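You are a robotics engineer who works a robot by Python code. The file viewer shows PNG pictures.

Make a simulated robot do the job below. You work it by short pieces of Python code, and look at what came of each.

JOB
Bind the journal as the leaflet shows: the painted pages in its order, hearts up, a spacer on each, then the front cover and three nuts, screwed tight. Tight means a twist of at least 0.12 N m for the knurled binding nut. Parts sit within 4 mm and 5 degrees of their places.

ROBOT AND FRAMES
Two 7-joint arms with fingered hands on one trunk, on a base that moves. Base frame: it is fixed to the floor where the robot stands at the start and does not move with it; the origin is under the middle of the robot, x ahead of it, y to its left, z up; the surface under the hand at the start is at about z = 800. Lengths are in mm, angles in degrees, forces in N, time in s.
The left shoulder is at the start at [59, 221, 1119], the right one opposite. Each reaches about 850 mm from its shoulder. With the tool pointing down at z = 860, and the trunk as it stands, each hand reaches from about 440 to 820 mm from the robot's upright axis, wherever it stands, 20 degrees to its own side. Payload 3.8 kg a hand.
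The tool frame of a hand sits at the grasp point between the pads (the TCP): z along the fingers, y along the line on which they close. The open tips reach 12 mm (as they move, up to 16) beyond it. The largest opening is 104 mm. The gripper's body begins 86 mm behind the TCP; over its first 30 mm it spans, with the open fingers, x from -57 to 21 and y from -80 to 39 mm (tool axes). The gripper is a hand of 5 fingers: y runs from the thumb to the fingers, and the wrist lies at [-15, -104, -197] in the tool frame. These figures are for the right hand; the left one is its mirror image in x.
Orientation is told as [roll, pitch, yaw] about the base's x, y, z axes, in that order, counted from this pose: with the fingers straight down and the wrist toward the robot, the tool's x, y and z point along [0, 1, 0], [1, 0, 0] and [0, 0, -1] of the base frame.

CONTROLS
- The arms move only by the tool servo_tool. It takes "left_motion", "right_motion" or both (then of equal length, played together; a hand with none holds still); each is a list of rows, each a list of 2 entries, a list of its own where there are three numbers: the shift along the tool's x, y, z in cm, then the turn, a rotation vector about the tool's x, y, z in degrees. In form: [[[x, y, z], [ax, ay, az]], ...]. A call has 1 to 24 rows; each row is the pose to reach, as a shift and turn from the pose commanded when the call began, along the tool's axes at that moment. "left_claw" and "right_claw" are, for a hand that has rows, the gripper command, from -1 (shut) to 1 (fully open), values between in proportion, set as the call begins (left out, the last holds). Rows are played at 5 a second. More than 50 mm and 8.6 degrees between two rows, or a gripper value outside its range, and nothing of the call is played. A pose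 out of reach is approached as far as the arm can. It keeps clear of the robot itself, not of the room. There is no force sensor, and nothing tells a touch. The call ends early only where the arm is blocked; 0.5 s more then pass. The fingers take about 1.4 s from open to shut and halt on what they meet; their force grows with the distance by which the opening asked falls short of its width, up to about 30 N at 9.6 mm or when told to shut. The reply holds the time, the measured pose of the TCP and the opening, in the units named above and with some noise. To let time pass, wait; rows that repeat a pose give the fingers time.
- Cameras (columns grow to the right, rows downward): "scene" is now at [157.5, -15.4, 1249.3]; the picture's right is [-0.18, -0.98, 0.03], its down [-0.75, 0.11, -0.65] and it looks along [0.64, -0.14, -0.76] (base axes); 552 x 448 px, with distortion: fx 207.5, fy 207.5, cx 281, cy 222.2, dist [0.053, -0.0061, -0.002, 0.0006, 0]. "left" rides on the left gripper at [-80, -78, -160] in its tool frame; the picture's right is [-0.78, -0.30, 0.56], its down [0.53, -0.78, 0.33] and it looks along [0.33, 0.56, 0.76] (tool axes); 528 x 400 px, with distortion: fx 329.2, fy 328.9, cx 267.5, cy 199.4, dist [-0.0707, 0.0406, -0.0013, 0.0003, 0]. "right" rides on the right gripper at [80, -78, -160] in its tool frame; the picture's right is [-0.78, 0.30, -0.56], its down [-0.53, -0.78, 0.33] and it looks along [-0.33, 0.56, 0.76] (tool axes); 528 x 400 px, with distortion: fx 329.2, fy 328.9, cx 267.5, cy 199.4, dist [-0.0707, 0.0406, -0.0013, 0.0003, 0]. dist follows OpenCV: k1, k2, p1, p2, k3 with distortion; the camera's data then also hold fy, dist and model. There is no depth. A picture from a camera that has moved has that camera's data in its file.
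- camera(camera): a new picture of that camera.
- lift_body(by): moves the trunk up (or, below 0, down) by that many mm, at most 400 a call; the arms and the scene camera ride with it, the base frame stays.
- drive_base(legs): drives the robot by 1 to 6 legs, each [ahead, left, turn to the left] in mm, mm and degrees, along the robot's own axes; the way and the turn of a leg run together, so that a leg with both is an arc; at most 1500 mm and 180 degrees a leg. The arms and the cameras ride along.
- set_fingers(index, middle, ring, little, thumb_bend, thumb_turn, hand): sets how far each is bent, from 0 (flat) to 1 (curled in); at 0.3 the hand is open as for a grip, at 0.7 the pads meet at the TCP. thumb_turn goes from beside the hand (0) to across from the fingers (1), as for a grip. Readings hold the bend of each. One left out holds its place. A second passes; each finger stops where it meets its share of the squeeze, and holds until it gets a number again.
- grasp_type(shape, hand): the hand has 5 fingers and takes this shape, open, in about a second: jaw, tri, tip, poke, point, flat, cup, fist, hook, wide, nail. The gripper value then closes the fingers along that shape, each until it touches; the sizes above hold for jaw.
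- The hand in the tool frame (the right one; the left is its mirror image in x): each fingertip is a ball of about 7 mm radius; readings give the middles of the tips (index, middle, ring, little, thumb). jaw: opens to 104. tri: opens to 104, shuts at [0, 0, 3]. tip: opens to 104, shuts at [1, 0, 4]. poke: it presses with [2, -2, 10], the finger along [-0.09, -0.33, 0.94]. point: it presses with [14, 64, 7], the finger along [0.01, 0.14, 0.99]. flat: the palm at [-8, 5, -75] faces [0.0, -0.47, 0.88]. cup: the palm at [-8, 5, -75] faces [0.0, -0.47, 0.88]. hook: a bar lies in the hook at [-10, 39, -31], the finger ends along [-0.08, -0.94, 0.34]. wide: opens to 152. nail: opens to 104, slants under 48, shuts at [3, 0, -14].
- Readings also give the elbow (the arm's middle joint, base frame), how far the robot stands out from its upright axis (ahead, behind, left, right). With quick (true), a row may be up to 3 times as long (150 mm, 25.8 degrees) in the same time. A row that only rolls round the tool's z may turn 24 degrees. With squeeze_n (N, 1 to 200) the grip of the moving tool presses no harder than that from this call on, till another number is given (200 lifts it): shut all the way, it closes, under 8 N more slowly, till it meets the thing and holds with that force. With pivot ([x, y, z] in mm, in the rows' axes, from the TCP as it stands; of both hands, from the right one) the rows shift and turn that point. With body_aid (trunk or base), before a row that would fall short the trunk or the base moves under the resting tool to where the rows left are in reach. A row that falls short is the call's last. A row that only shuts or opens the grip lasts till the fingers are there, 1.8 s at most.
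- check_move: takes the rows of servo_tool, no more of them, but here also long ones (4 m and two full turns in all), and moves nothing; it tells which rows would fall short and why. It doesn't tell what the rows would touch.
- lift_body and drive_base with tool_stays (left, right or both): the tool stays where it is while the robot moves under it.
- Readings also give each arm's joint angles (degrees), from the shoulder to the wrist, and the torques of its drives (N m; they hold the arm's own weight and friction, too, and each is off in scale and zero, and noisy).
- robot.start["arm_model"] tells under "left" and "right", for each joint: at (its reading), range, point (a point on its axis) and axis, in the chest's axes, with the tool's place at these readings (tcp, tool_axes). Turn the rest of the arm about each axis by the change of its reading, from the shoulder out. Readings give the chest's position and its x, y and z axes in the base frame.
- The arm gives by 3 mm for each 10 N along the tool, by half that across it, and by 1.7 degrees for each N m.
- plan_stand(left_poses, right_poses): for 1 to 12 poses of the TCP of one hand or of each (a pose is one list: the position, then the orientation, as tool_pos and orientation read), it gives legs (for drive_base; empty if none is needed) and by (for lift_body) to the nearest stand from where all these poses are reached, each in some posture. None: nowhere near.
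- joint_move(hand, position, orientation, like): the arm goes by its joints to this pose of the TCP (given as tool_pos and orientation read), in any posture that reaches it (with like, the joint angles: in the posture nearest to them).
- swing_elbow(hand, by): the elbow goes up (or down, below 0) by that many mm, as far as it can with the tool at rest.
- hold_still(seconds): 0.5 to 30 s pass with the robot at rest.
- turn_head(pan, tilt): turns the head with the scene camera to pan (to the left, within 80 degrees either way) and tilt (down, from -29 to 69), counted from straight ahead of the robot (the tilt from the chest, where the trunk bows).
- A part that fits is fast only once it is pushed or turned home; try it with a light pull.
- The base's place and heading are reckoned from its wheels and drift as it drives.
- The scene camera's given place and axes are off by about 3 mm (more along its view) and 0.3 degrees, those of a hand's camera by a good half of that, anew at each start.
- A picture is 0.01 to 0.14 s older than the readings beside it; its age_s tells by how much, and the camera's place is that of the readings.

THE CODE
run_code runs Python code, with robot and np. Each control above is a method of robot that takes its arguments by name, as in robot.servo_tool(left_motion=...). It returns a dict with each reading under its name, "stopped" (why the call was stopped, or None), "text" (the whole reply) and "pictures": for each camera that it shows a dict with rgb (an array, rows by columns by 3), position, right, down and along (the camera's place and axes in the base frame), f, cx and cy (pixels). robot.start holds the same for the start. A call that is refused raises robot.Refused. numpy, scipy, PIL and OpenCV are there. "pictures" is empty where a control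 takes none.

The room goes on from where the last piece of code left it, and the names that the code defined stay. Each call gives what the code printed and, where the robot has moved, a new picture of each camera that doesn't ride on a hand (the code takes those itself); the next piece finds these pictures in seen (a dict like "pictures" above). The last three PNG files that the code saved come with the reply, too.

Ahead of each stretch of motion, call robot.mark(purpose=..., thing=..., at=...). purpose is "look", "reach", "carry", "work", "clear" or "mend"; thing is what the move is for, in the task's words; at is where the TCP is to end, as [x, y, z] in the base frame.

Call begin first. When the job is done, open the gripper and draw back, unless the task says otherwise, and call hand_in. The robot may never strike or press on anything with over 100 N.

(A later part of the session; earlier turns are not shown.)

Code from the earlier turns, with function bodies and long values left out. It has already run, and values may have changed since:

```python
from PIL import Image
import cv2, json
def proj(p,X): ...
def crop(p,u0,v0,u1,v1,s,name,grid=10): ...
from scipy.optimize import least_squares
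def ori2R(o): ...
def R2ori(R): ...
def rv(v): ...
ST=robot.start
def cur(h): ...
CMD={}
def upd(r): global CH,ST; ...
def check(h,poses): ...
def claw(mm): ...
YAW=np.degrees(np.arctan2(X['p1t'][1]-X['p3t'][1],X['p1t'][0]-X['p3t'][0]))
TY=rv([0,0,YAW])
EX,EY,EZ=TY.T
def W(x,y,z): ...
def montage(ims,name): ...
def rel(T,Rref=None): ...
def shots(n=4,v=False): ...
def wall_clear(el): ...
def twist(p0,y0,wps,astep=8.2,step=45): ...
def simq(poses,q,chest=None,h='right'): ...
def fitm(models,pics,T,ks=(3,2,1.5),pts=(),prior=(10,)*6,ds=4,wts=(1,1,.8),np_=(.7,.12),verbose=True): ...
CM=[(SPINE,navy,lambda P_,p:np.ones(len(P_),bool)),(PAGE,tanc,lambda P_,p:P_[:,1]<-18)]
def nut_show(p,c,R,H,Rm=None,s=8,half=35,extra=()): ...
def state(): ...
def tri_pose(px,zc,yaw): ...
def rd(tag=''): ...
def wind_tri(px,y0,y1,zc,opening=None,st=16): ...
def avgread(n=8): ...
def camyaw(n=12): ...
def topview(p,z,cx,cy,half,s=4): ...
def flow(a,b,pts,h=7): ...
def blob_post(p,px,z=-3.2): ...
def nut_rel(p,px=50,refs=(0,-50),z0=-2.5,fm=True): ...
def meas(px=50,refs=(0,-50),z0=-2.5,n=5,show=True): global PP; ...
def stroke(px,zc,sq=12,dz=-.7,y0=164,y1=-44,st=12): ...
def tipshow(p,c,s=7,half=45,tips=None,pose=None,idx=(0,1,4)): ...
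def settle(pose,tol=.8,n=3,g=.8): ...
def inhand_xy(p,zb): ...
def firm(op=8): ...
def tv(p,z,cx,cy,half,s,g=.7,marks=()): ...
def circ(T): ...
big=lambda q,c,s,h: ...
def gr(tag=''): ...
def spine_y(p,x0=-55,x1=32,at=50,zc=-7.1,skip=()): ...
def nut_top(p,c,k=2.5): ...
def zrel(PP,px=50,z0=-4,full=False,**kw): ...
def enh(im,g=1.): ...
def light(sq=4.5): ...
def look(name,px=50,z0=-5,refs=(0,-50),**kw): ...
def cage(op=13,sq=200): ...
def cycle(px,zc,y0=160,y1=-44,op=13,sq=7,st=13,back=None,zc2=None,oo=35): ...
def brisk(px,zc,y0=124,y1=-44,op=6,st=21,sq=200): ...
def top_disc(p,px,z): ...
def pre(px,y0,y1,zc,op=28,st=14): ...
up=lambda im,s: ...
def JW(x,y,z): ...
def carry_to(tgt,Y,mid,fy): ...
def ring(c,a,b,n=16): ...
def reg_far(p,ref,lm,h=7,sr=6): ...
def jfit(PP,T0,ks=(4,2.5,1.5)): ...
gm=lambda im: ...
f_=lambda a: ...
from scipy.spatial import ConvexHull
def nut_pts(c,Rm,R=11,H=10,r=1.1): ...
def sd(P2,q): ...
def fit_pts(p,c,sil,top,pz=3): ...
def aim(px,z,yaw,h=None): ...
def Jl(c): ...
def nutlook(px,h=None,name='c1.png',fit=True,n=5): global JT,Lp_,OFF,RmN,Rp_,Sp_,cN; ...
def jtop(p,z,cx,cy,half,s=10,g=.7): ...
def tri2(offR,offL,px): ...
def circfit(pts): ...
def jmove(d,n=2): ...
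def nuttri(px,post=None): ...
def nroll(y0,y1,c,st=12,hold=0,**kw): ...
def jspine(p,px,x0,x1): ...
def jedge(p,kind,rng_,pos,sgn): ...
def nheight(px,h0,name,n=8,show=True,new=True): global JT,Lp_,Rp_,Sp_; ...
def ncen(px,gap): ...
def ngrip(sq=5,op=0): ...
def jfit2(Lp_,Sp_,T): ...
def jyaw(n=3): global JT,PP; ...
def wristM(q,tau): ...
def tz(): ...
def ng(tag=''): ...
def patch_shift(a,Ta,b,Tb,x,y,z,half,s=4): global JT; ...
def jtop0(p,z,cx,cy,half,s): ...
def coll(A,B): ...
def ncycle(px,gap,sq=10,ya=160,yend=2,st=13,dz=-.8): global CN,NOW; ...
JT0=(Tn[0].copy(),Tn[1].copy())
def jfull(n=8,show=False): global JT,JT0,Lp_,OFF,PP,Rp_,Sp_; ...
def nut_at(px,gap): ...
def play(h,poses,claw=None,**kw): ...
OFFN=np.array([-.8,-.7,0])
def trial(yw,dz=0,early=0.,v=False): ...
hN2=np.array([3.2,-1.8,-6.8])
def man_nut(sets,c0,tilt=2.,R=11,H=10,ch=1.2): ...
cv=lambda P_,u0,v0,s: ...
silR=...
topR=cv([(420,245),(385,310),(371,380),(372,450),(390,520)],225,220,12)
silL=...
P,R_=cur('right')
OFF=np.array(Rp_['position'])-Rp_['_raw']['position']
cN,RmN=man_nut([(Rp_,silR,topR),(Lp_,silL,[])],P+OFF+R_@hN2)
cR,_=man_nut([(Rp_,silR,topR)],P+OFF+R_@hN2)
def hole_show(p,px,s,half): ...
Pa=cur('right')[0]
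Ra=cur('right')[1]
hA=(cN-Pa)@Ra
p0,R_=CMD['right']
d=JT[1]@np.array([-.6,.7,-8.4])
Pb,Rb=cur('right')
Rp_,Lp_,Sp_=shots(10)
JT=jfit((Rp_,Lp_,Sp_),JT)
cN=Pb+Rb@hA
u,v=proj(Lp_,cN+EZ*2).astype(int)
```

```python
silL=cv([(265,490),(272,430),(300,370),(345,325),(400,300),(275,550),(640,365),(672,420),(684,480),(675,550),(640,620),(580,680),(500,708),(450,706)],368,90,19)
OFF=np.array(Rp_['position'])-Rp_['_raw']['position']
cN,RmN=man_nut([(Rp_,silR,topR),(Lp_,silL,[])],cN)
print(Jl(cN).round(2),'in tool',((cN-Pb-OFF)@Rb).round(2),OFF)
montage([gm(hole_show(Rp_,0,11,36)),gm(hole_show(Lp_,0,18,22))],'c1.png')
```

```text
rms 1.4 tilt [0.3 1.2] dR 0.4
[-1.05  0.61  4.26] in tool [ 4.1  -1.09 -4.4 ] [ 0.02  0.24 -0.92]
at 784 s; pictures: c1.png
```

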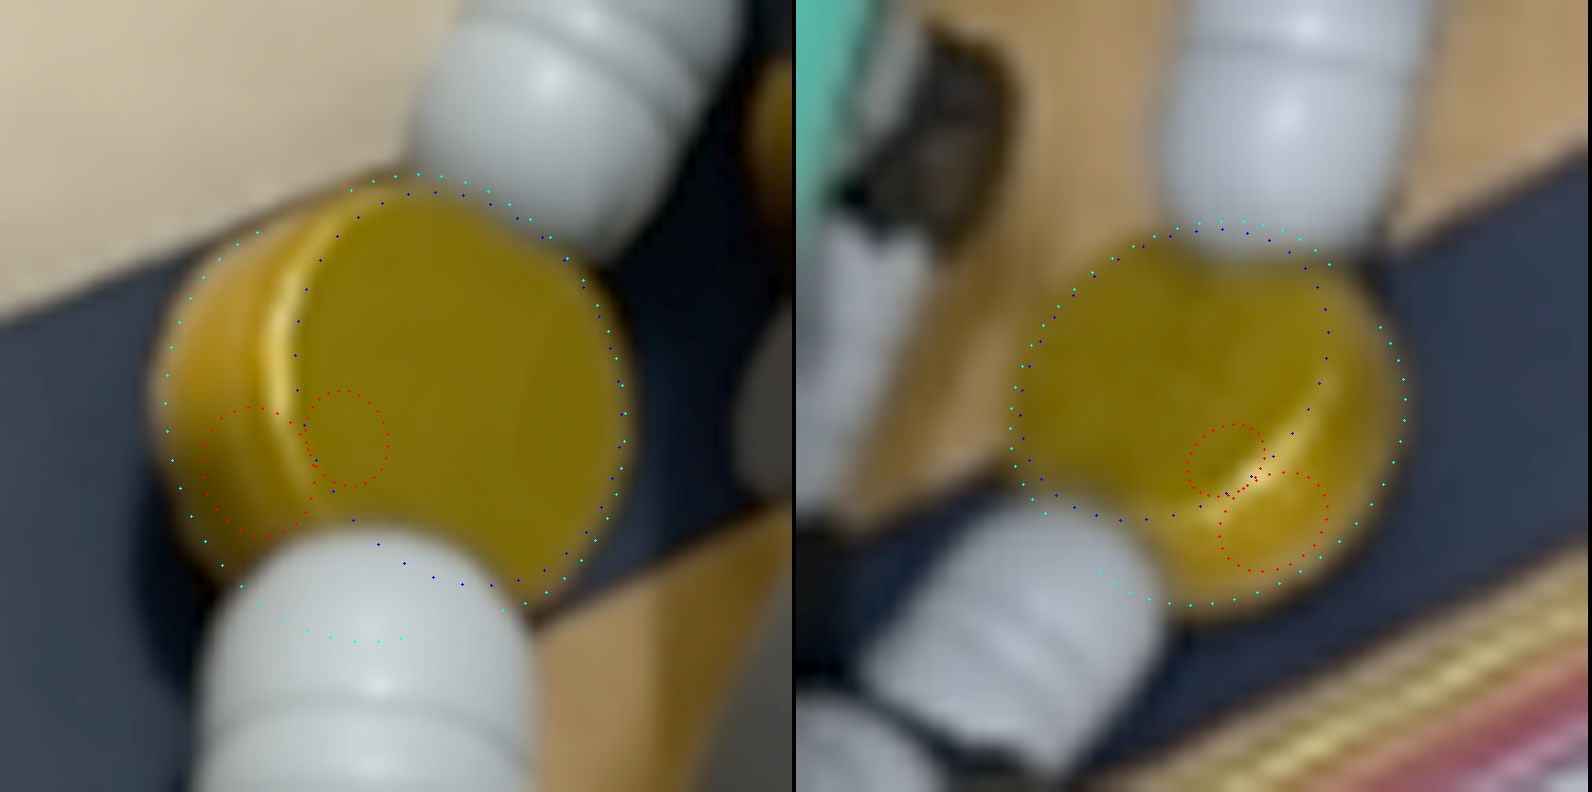

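```python
hA=(cN-Pb)@Rb
p0,R_=CMD['right'];d1=JT[1]@np.array([1.1,-.3,-1.]);d2=JT[1]@np.array([1.1,-.3,-4.]);d3=JT[1]@np.array([1.1,-.3,-7.])
play('right',[(p0+d1,R_),(p0+d2,R_),(p0+d3,R_)]);state()
Pb,Rb=cur('right');print('nut by arm',Jl(Pb+Rb@hA).round(2))
Rp_,Lp_,Sp_=shots(10);JT=jfit((Rp_,Lp_,Sp_),JT)
cN=Pb+Rb@hA+EZ*1;u,v=proj(Lp_,cN+EZ*2).astype(int);print(u,v);crop(Lp_,u-25,v-25,u+25,v+25,19,'c2.png');crop(Rp_,225,220,305,300,12,'c1.png')
```

```text
t 784.5 tool [ 4.4 16.9 -5.3] cmd-meas [-1.1  1.1 -1.5] ori [0.1, -0.1, 59.7] open 15.0 tips [3.8, 13.5, -12.8] [1.7, -18.1, -13.8] tau [6.55, 5.26, 5.94, 4.74, 0.29, 0.61, 0.13] wall 114
nut by arm [ 0.41  0.35 -3.17]
  n 51 mad 0.14;  n 72 mad 0.16;  n 56 mad 0.17; cam [-0.4  0.1  1.2  0.   0.1 -0. ]
(array([ 0.17, 17.54, -6.85]), array([ 0.04, -0.87, 22.67]))
393 119
at 784 s; pictures: scene, c2.png, c1.png
```

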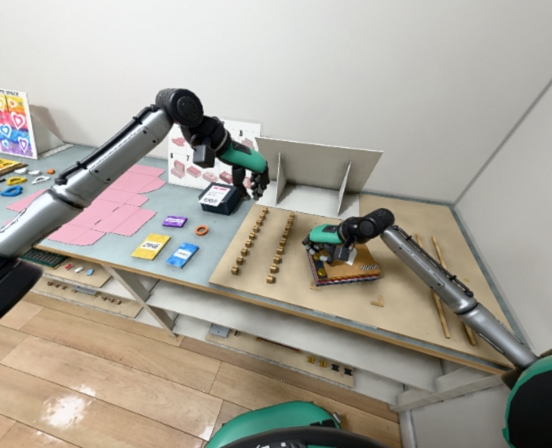

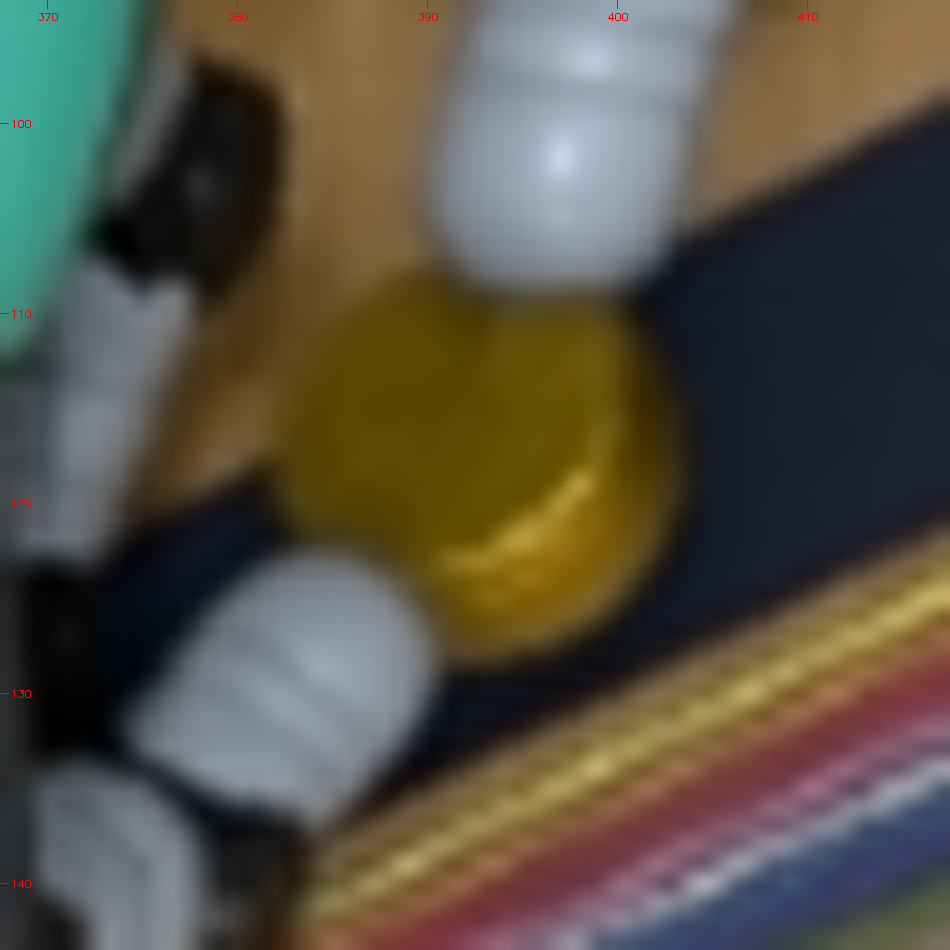

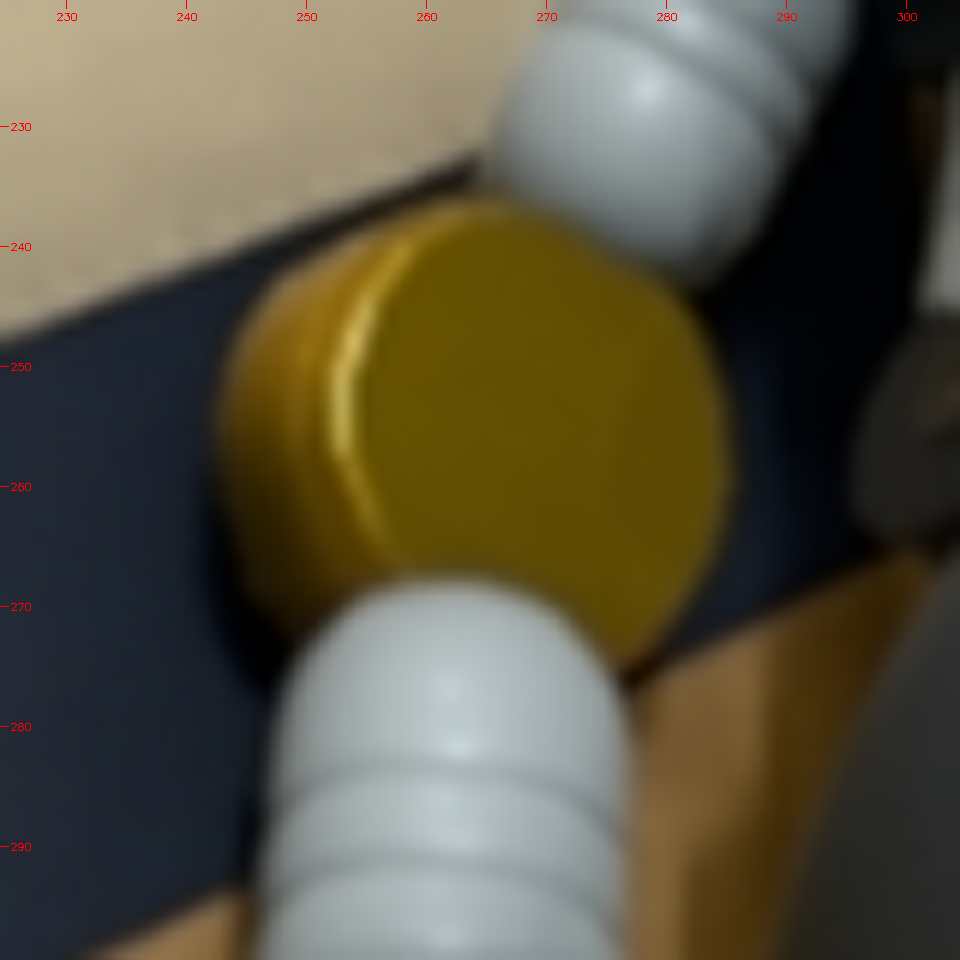

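```python
silL=cv([(272,450),(282,395),(315,340),(360,298),(405,275),(285,510),(655,330),(680,390),(690,450),(680,515),(645,580),(580,635),(500,660),(455,658)],368,94,19)
silR=cv([(215,420),(224,380),(242,335),(277,285),(330,250),(390,212),(450,197),(697,310),(722,380),(733,450),(728,510),(712,560),(682,615),(648,655)],225,220,12)
topR=cv([(413,245),(378,310),(361,380),(364,450),(383,520)],225,220,12)
OFF=np.array(Rp_['position'])-Rp_['_raw']['position']
cN,RmN=man_nut([(Rp_,silR,topR),(Lp_,silL,[])],cN)
print(Jl(cN).round(2),'in tool',((cN-Pb-OFF)@Rb).round(2),OFF)
for px in (-50,50):
    c_=nut_at(px,2)
montage([gm(hole_show(Rp_,0,11,36)),gm(hole_show(Lp_,0,18,22))],'c1.png')
crop(Lp_,330,40,470,180,7,'c2.png');crop(Sp_,295,205,375,285,12,'c3.png')
```

```text
rms 0.93 tilt [0.7 0.1] dR 0.3
[-0.39 -0.25 -0.95] in tool [ 4.42 -2.25 -7.29] [ 0.37  0.38 -1.19]
   nut [-49.95  -1.    -6.13] in tool [ 36.8 -39.6  -1.4]
   nut [50.28 -0.99 -5.  ] in tool [-30.   35.1  -4. ]
at 784 s; pictures: c1.png, c2.png, c3.png
```

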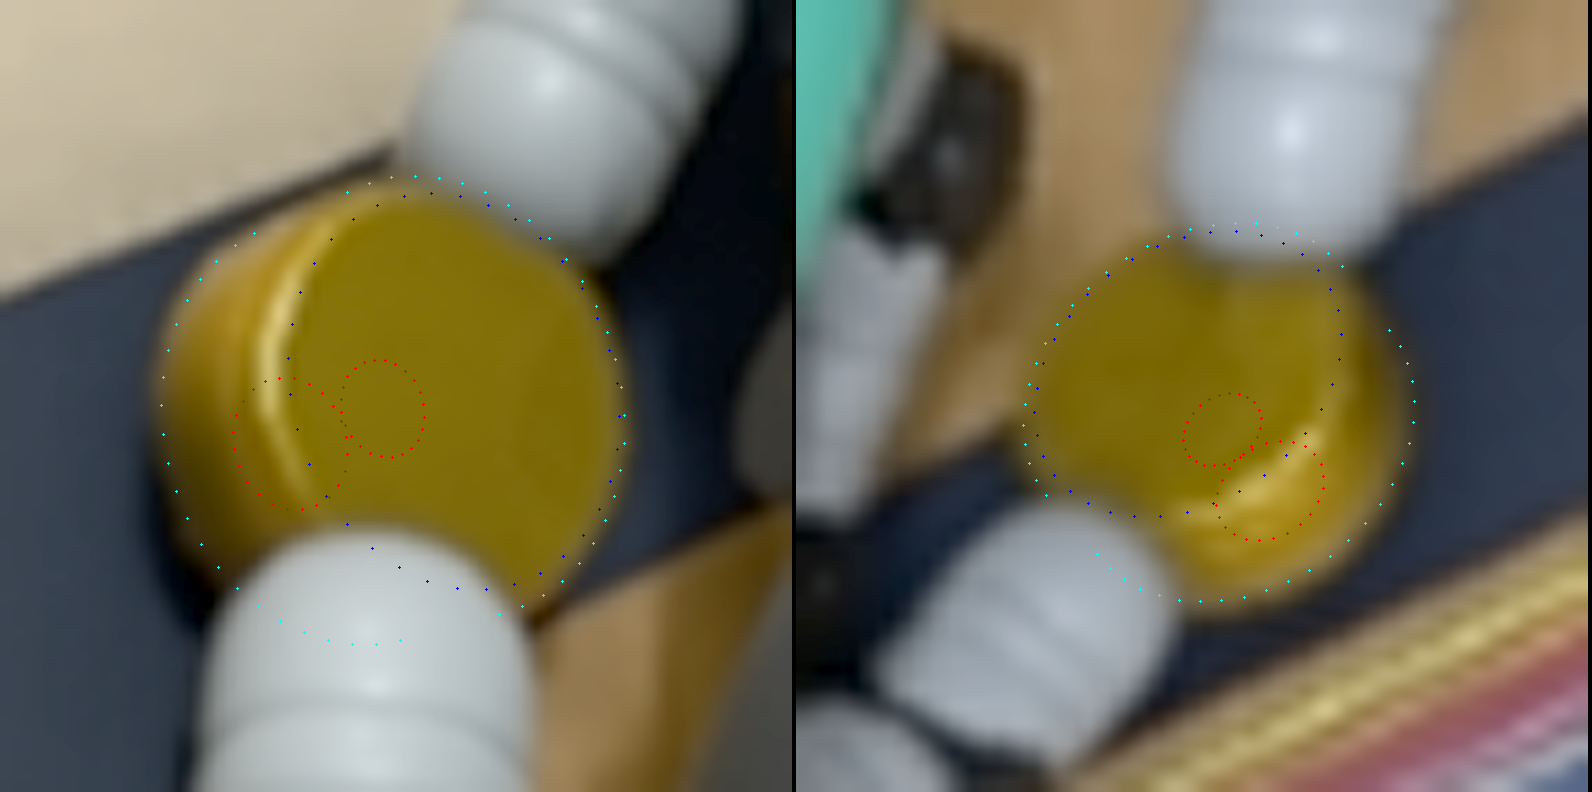

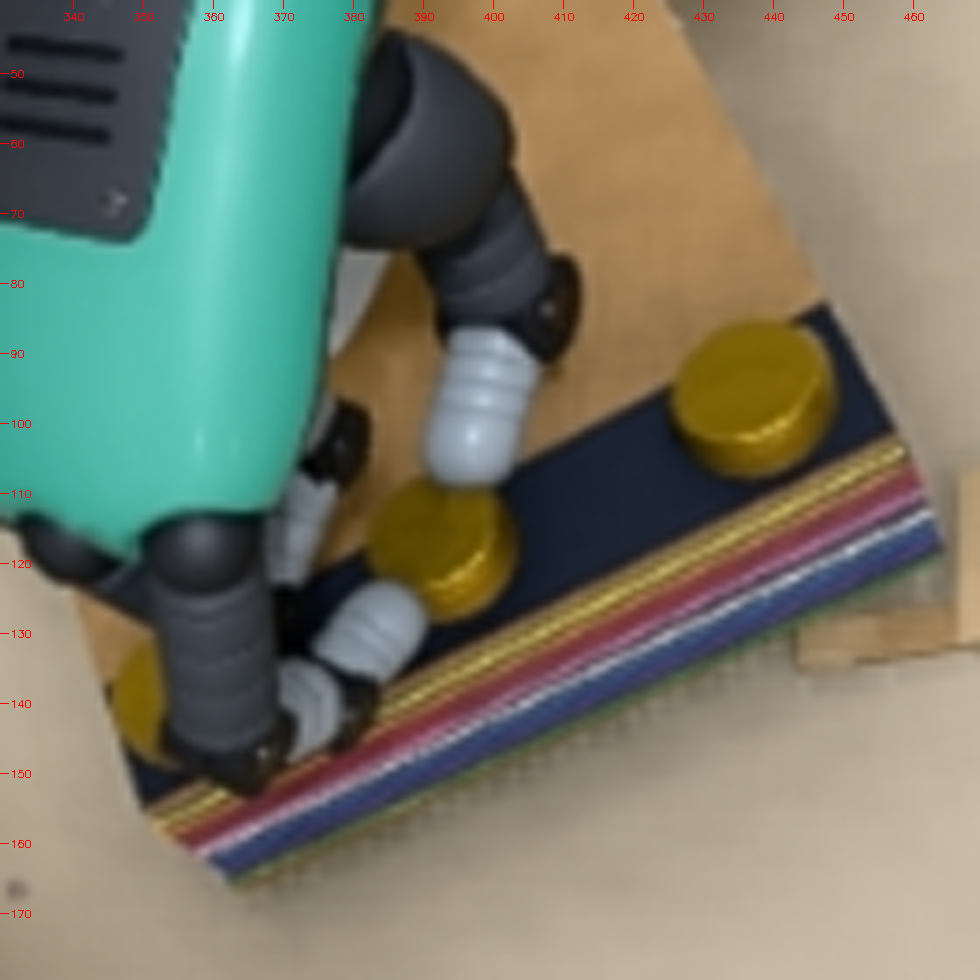

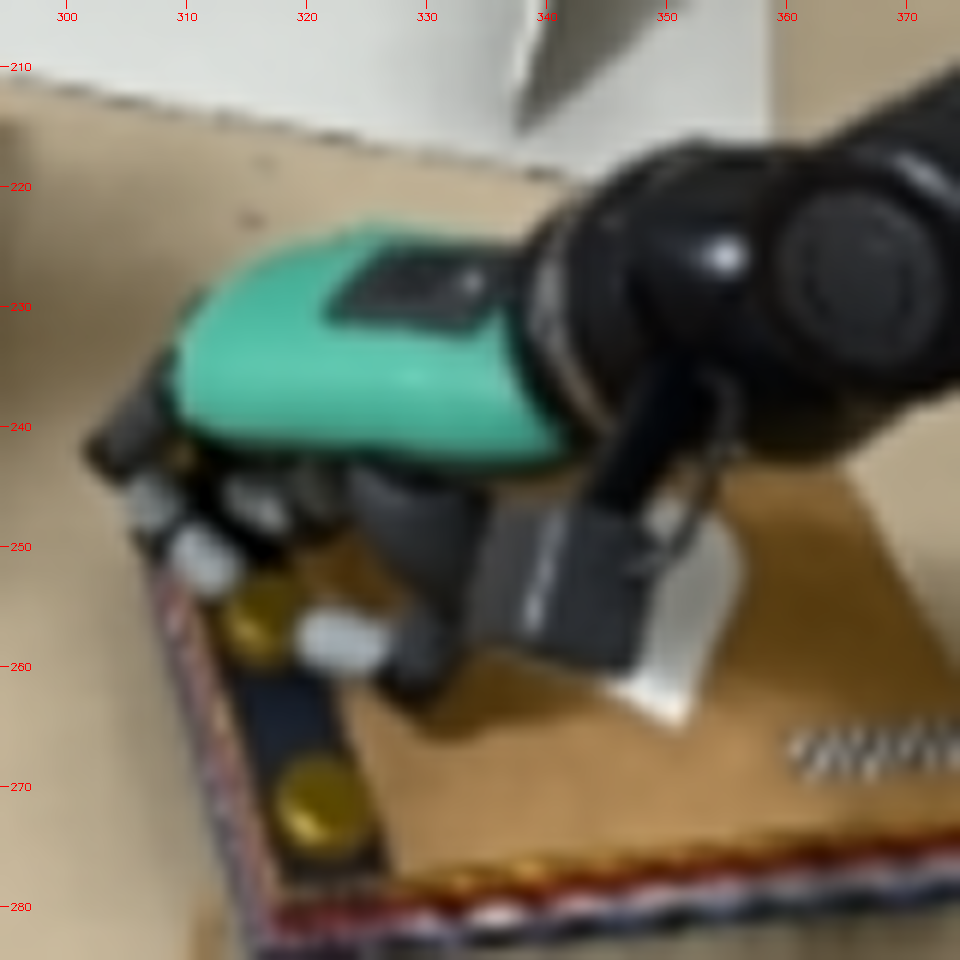

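```python
def tria(obs,x0):
    s=least_squares(lambda X:np.concatenate([(proj(p,X)-np.array(u))*np.linalg.norm(X-p['position'])/p['f'] for p,u in obs]),x0);return s.x,np.abs(s.fun).max()
for nm,l,s_ in (('th tip',(397,102.5),(321,257.3)),('th base',(399.7,88),(326.5,258.5)),('th IP',(401,83),(329,259.5)),('ix tip',(384,128),(312.7,252)),('ix base',(377.5,134),(309.5,249)),('ix PIP',(361,145),(303.5,242))):
    X,e=tria([(Lp_,l),(Sp_,s_)],cN);print(nm,((X-Pb-OFF)@Rb).round(1),round(e,1))
im=np.ascontiguousarray(cv2.resize(gm(Rp_['rgb'])[130:400,170:400],None,fx=4,fy=4,interpolation=cv2.INTER_CUBIC))
Pq=np.array(Rp_['position']);Ptool=Pb+OFF
for y in range(-70,71,10):
    for z in range(-60,1,10):
        uv=proj(Rp_,Ptool+Rb@np.array([3,y,z]));q=(int((uv[0]-170+.5)*4),int((uv[1]-130+.5)*4))
        cv2.circle(im,q,2,(255,0,0),-1);cv2.putText(im,'%d,%d'%(y,z),q,0,.3,(255,255,0),1)
Image.fromarray(im).save('c1.png')
```

```text
th tip [  6.5 -16.3 -21.7] 0.5
th base [  3.1 -31.4 -26. ] 0.4
th IP [  0.3 -38.  -24.4] 0.3
ix tip [  3.7  13.8 -16.9] 0.2
ix base [  5.1  24.7 -24. ] 0.4
ix PIP [  6.   46.6 -41.2] 1.7
at 784 s; pictures: c1.png
```

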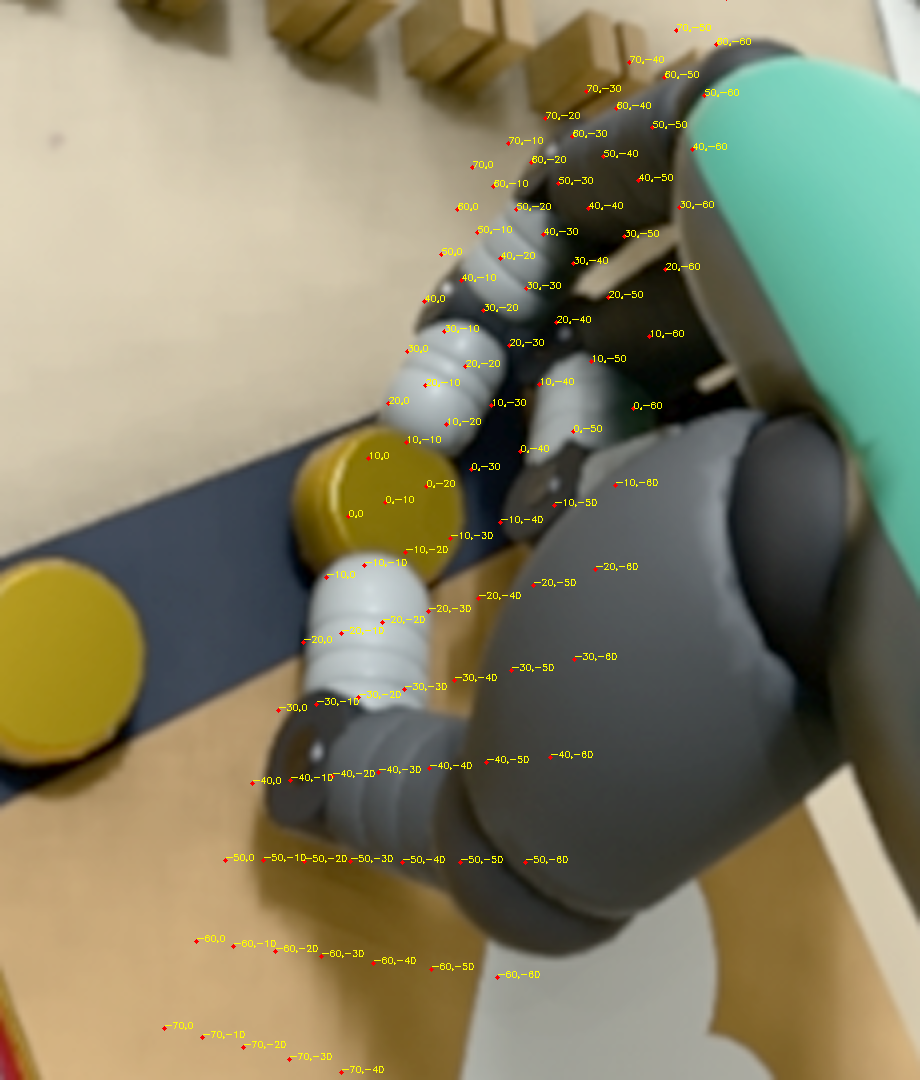

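```python
print('old OFFN',OFFN,'ncen',ncen(0,6.2))
hN=np.array([3.2,-1.7,-5.5]);Pm,Rm_=cur('right');CN=Pm+Rm_@hN+EZ*.3;print('CN',CN)
CN0=CN.copy()
robot.mark(purpose='work',thing='third knurled binding nut: screw it on the middle post',at=[float(v) for v in CN-ori2R([0,0,50])@hN])
nroll(60,158,CN,st=13);ng('158')
nroll(158,52,CN-EZ*.3,st=12);ng('52')
jfull();c_=nut_at(0,6)
montage([gm(nut_show(Rp_,c_,11,10,s=8,half=45)),gm(nut_show(Lp_,c_,11,10,s=9,half=40))],'c1.png')
```

```text
old OFFN [-0.8 -0.7  0. ] ncen [468.81 -37.19 866.36]
CN [468.68 -38.77 866.  ]
158 t 786.5 c [0.9 0.7 1. ] open 14.0 [3.8, 13.5, -12.8] [2.2, -17.3, -15.2] 0.73 0.5 1.0 [3.26, 0.52, -0.49, 0.22] tz 0.14 wall 212
52 t 788.7 c [ 2.3 -1.5  2.2] open 6.7 [3.9, 10.3, -13.3] [2.3, -12.4, -15.7] 0.74 0.5 1.0 [5.85, 1.0, 0.13, 0.3] tz 0.15 wall 85
   journal (array([ 1.47, 22.01, -7.09]), array([ 0.94, -0.99, 24.41])) off [ 2.1  3.1 -0.4] n 9 mad 0.39;  n 23 mad 0.84;  n 49 mad 0.58; cam [ 
   nut [-5.65  6.03  2.86] in tool [16.2 -2.6 -7.5]
at 789 s; pictures: scene, c1.png
```

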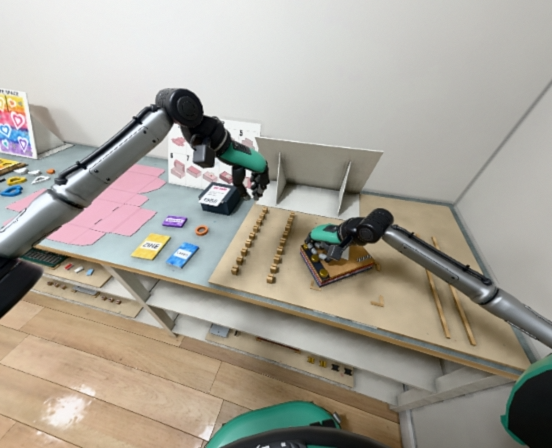

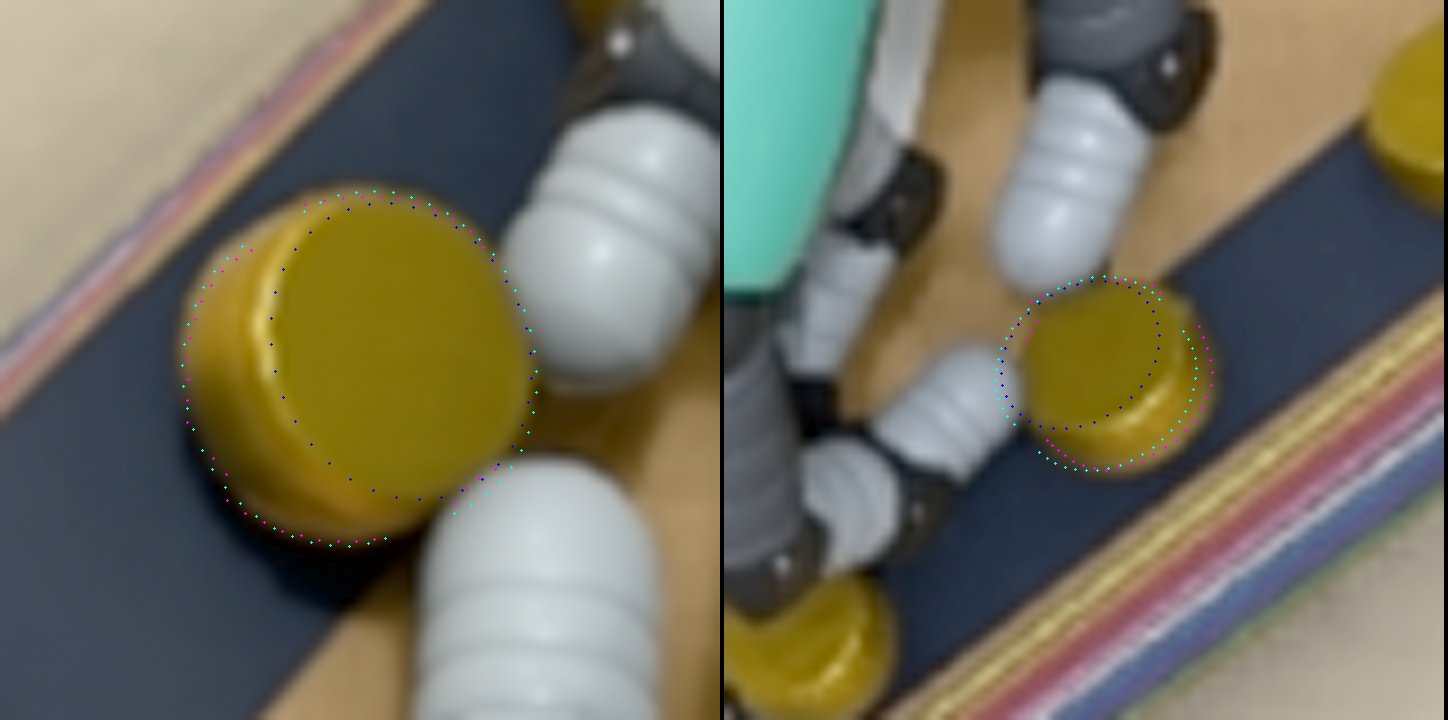

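```python
Rp_,Lp_,Sp_=shots(8)
crop(Lp_,320,20,500,200,5,'c2.png');crop(Sp_,285,205,405,315,8,'c3.png');Image.fromarray(gm(cv2.resize(Rp_['rgb'],None,fx=2,fy=2,interpolation=cv2.INTER_CUBIC))).save('c1.png')
```

```text
at 789 s; pictures: c2.png, c3.png, c1.png
```

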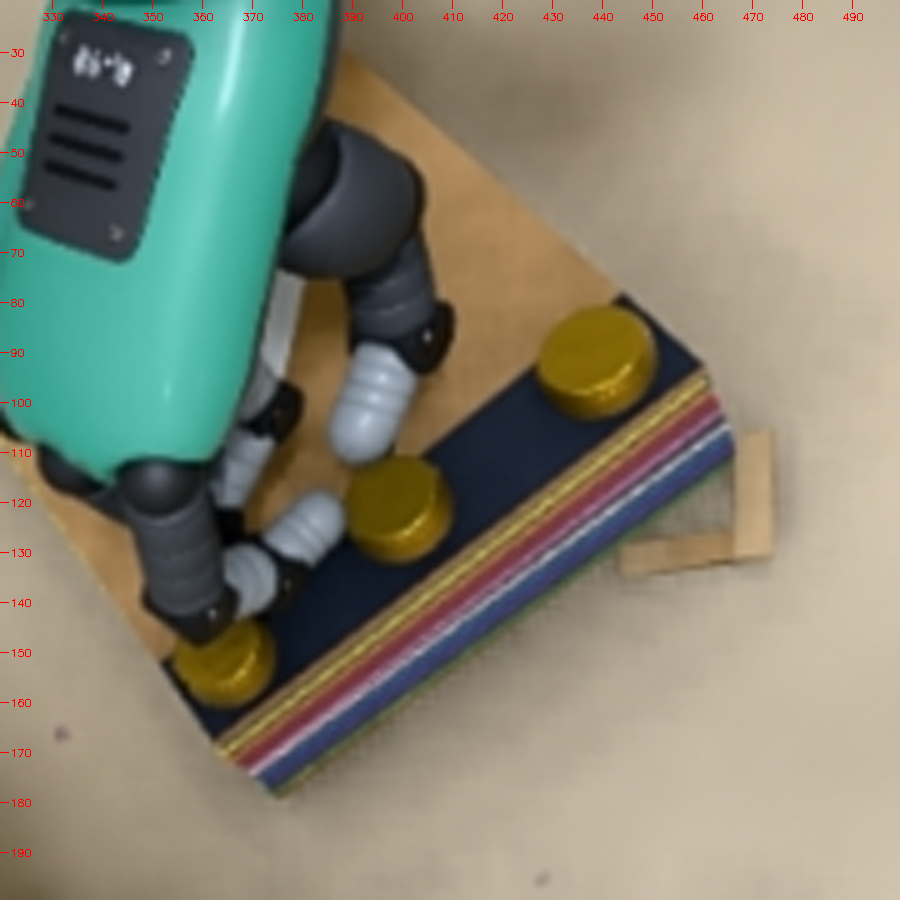

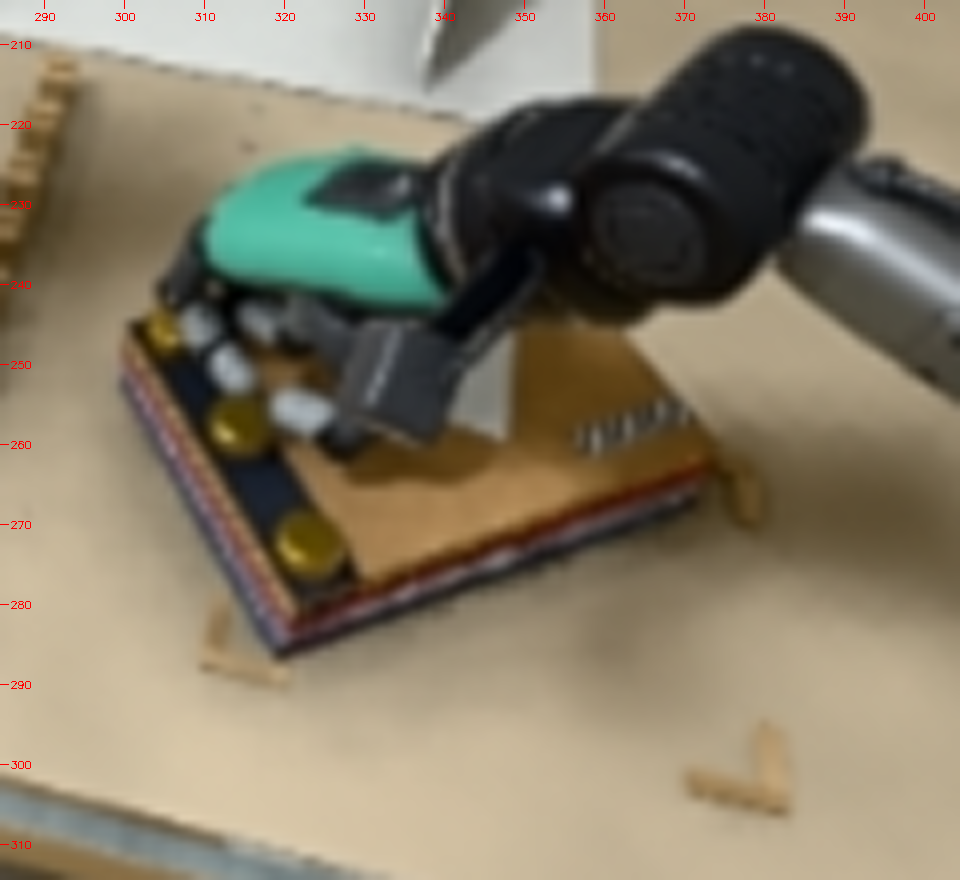

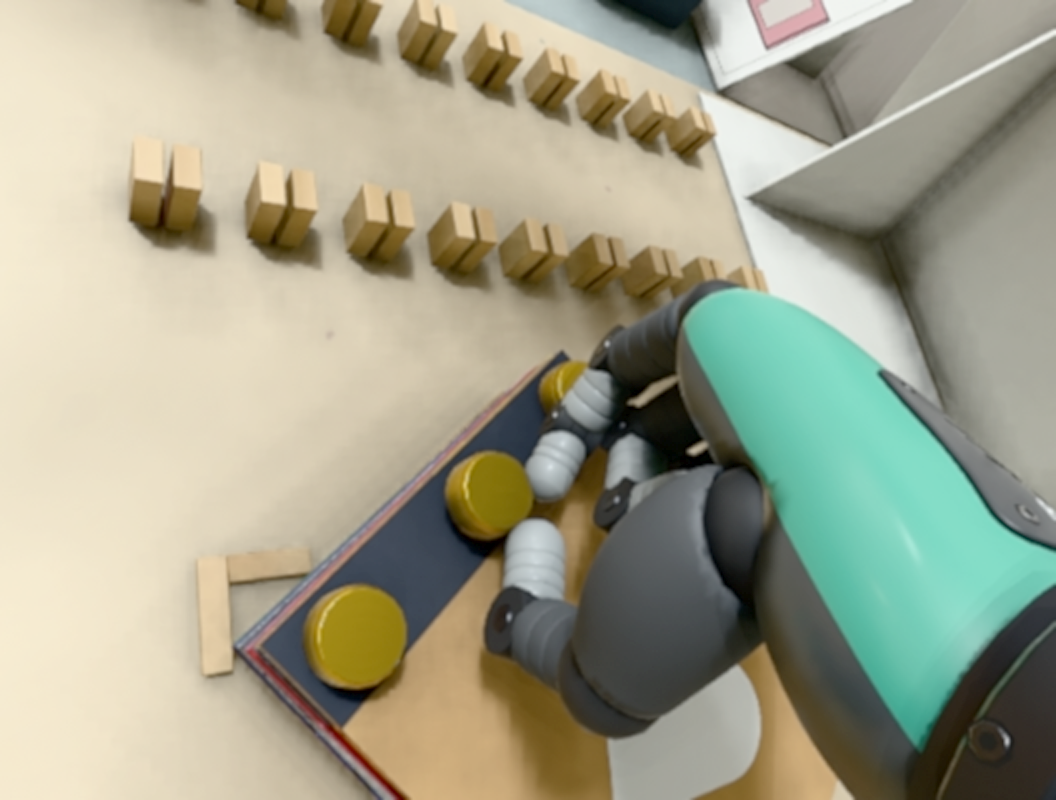

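```python
pts=[(1,(-65,12.5,1.5),(461,92.5)),(1,(-65,-14.4,1.5),(444,78)),(1,(65,12.5,1.5),(362.5,167.5)),(1,(65,-14.4,1.5),(352,152))]
T=(JT0[0].copy(),TY@rv([0,-1,36]))
T=fitm(CM,[Rp_,Lp_,Sp_],T,ks=(0,),pts=pts,prior=(30,30,.5,.3,.3,20));print(rel(T))
JT=T;jfull();jfull()
for px,g in((-50,1),(0,6),(50,1)): c_=nut_at(px,g)
c_=nut_at(0,6)
montage([jtop(Lp_,-7.1,0,-30,90,5),jtop(Rp_,-7.1,0,-30,90,5)],'c1.png');ng()
```

```text
cam [0. 0. 0. 0. 0. 0.]
(array([-7.6 , 23.46, -7.52]), array([-0.02, -1.06, 36.7 ]))
   journal (array([-7.24, 23.67, -7.33]), array([ 0.11, -1.49, 37.1 ])) off [-1.1  0.4 -1.9] n 49 mad 0.06;  n 100 mad 0.1;  n 44 mad 0.13; cam [
   journal (array([-7.29, 23.69, -7.23]), array([ 0.15, -1.58, 37.13])) off [-1.2  0.4 -1.8] n 50 mad 0.07;  n 99 mad 0.09;  n 45 mad 0.13; cam [
   nut [-50.05  -0.95  -5.99] in tool [ 31.2 -47.6   1.4]
   nut [-0.13 -1.43 -2.61] in tool [14.1 -0.8 -3.3]
   nut [49.54 -1.19 -6.29] in tool [-2.3 46.1 -0.9]
   nut [-0.13 -1.43 -2.61] in tool [14.1 -0.8 -3.3]
 t 788.7 c [ 2.3 -1.5  2.2] open 6.7 [3.9, 10.3, -13.3] [2.3, -12.4, -15.7] 0.74 0.5 1.0 [5.85, 1.0, 0.13, 0.3] tz 0.15 wall 85
at 789 s; pictures: c1.png
```

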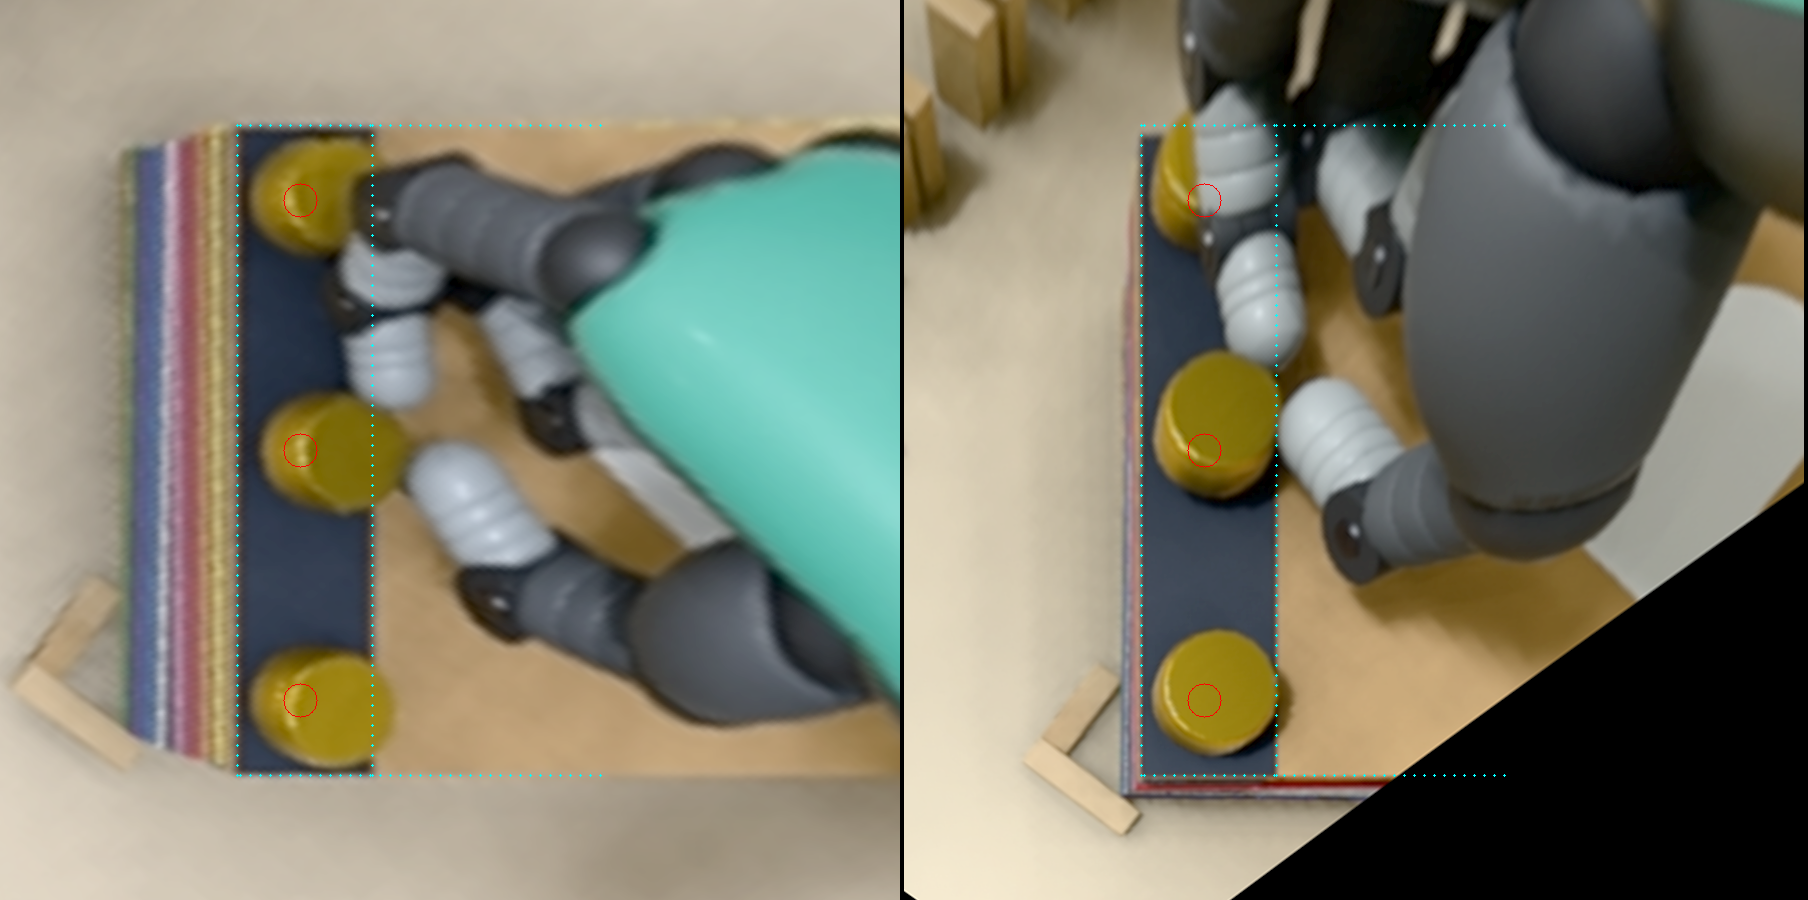

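```python
p0,R0=CMD['right'];yJ=np.degrees(np.arctan2(JT[1][1,0],JT[1][0,0]));print(yJ,ST['right_elbow'])
GY=-64.
Rg=ori2R([0,0,yJ]);pgJ=JW(0,GY,-7.1);ph=pgJ+EZ*42
robot.mark(purpose='mend',thing='the journal, pushed out of its corner blocks: let go of the nut and reach over it',at=[float(v) for v in ph])
a=p0-R0[:,0]*3+EZ*2
ps=[(p0-R0[:,0]*1.5+EZ*1,R0),(a,R0),(a+EZ*8,R0),(a+EZ*22,R0)]+twist(a+EZ*22,R2ori(R0)[2],[(ph,yJ)],step=25)
Q,E,t=simq(ps,ST['right_joint angles']);print(t,E[-1].round(),check('right',ps))
pf=W(0,GY,-7.1)
ps2=twist(ph,yJ,[(pgJ-EZ*25,yJ),(pgJ-EZ*13,yJ),(pf-EZ*13,YAW),(pf-EZ*25,YAW)]);Q2,E2,t2=simq(ps2,Q[-1]);print(t2,E2.round())
assert min(wall_clear(e) for e in E)>45
play('right',ps,claw=claw(16),squeeze_n=200);state()
upd(robot.grasp_type(shape='wide',hand='right'));print(ST['right_fingertips'],ST['right_opening'])
jfull();jfull();c_=nut_at(0,4.5)
Image.fromarray(gm(cv2.resize(Rp_['rgb'],None,fx=2,fy=2,interpolation=cv2.INTER_CUBIC))).save('c1.png');Image.fromarray(gm(cv2.resize(Lp_['rgb'],None,fx=2,fy=2,interpolation=cv2.INTER_CUBIC))).save('c2.png')
```

```text
32.353728750258576 [221.6, -387.7, 1039.9]
wall 62 table 170 err 0.0 min|j6| 59 margin [82, 73, 118, 25, 114, 48, 147] maxdq 6 [ 214. -410. 1052.] every row is in reach
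wall 65 table 167 err 0.0 min|j6| 60 margin [69, 67, 123, 21, 127, 34, 110] maxdq 8 [[ 205. -407. 1041.]
 [ 199. -405. 1035.]
 [ 192. -405. 1031.]
 [ 183. -404. 1025.]
 [ 176. -400. 1017.]
 [ 169. -395. 1010.]
 [ 162. -390. 1002.]]
t 790.6 tool [ 32.9 -28.2  38.2] cmd-meas [-1.6  0.9 -1.5] ori [0.4, 0.1, 32.1] open 16.3 tips [3.8, 16.0, -13.2] [2.2, -15.7, -15.4] tau [7.48, 7.68, 7.7, 3.89, -0.15, 0.49, 0.1] wall 64
[[3.9, 81.0, -13.2], [-12.5, 80.6, -12.2], [-29.0, 72.8, -11.6], [-45.9, 68.2, -27.5], [-1.0, -82.2, -12.4]] 148.5
   journal (array([-7.24, 23.95, -6.76]), array([ 0.18, -1.36, 37.13])) off [-1.1  0.2 -0.4] n 102 mad 0.15;  n 114 mad 0.12;  n 70 mad 0.09; cam
   journal (array([-7.28, 23.97, -6.72]), array([ 0.19, -1.36, 37.13])) off [-1.1  0.3 -0.4] n 103 mad 0.16;  n 115 mad 0.13;  n 69 mad 0.1; cam 
   nut [-0.13 -0.94 -1.94] in tool [64.2 -0.4 38.1]
at 791 s; pictures: scene, c1.png, c2.png
```

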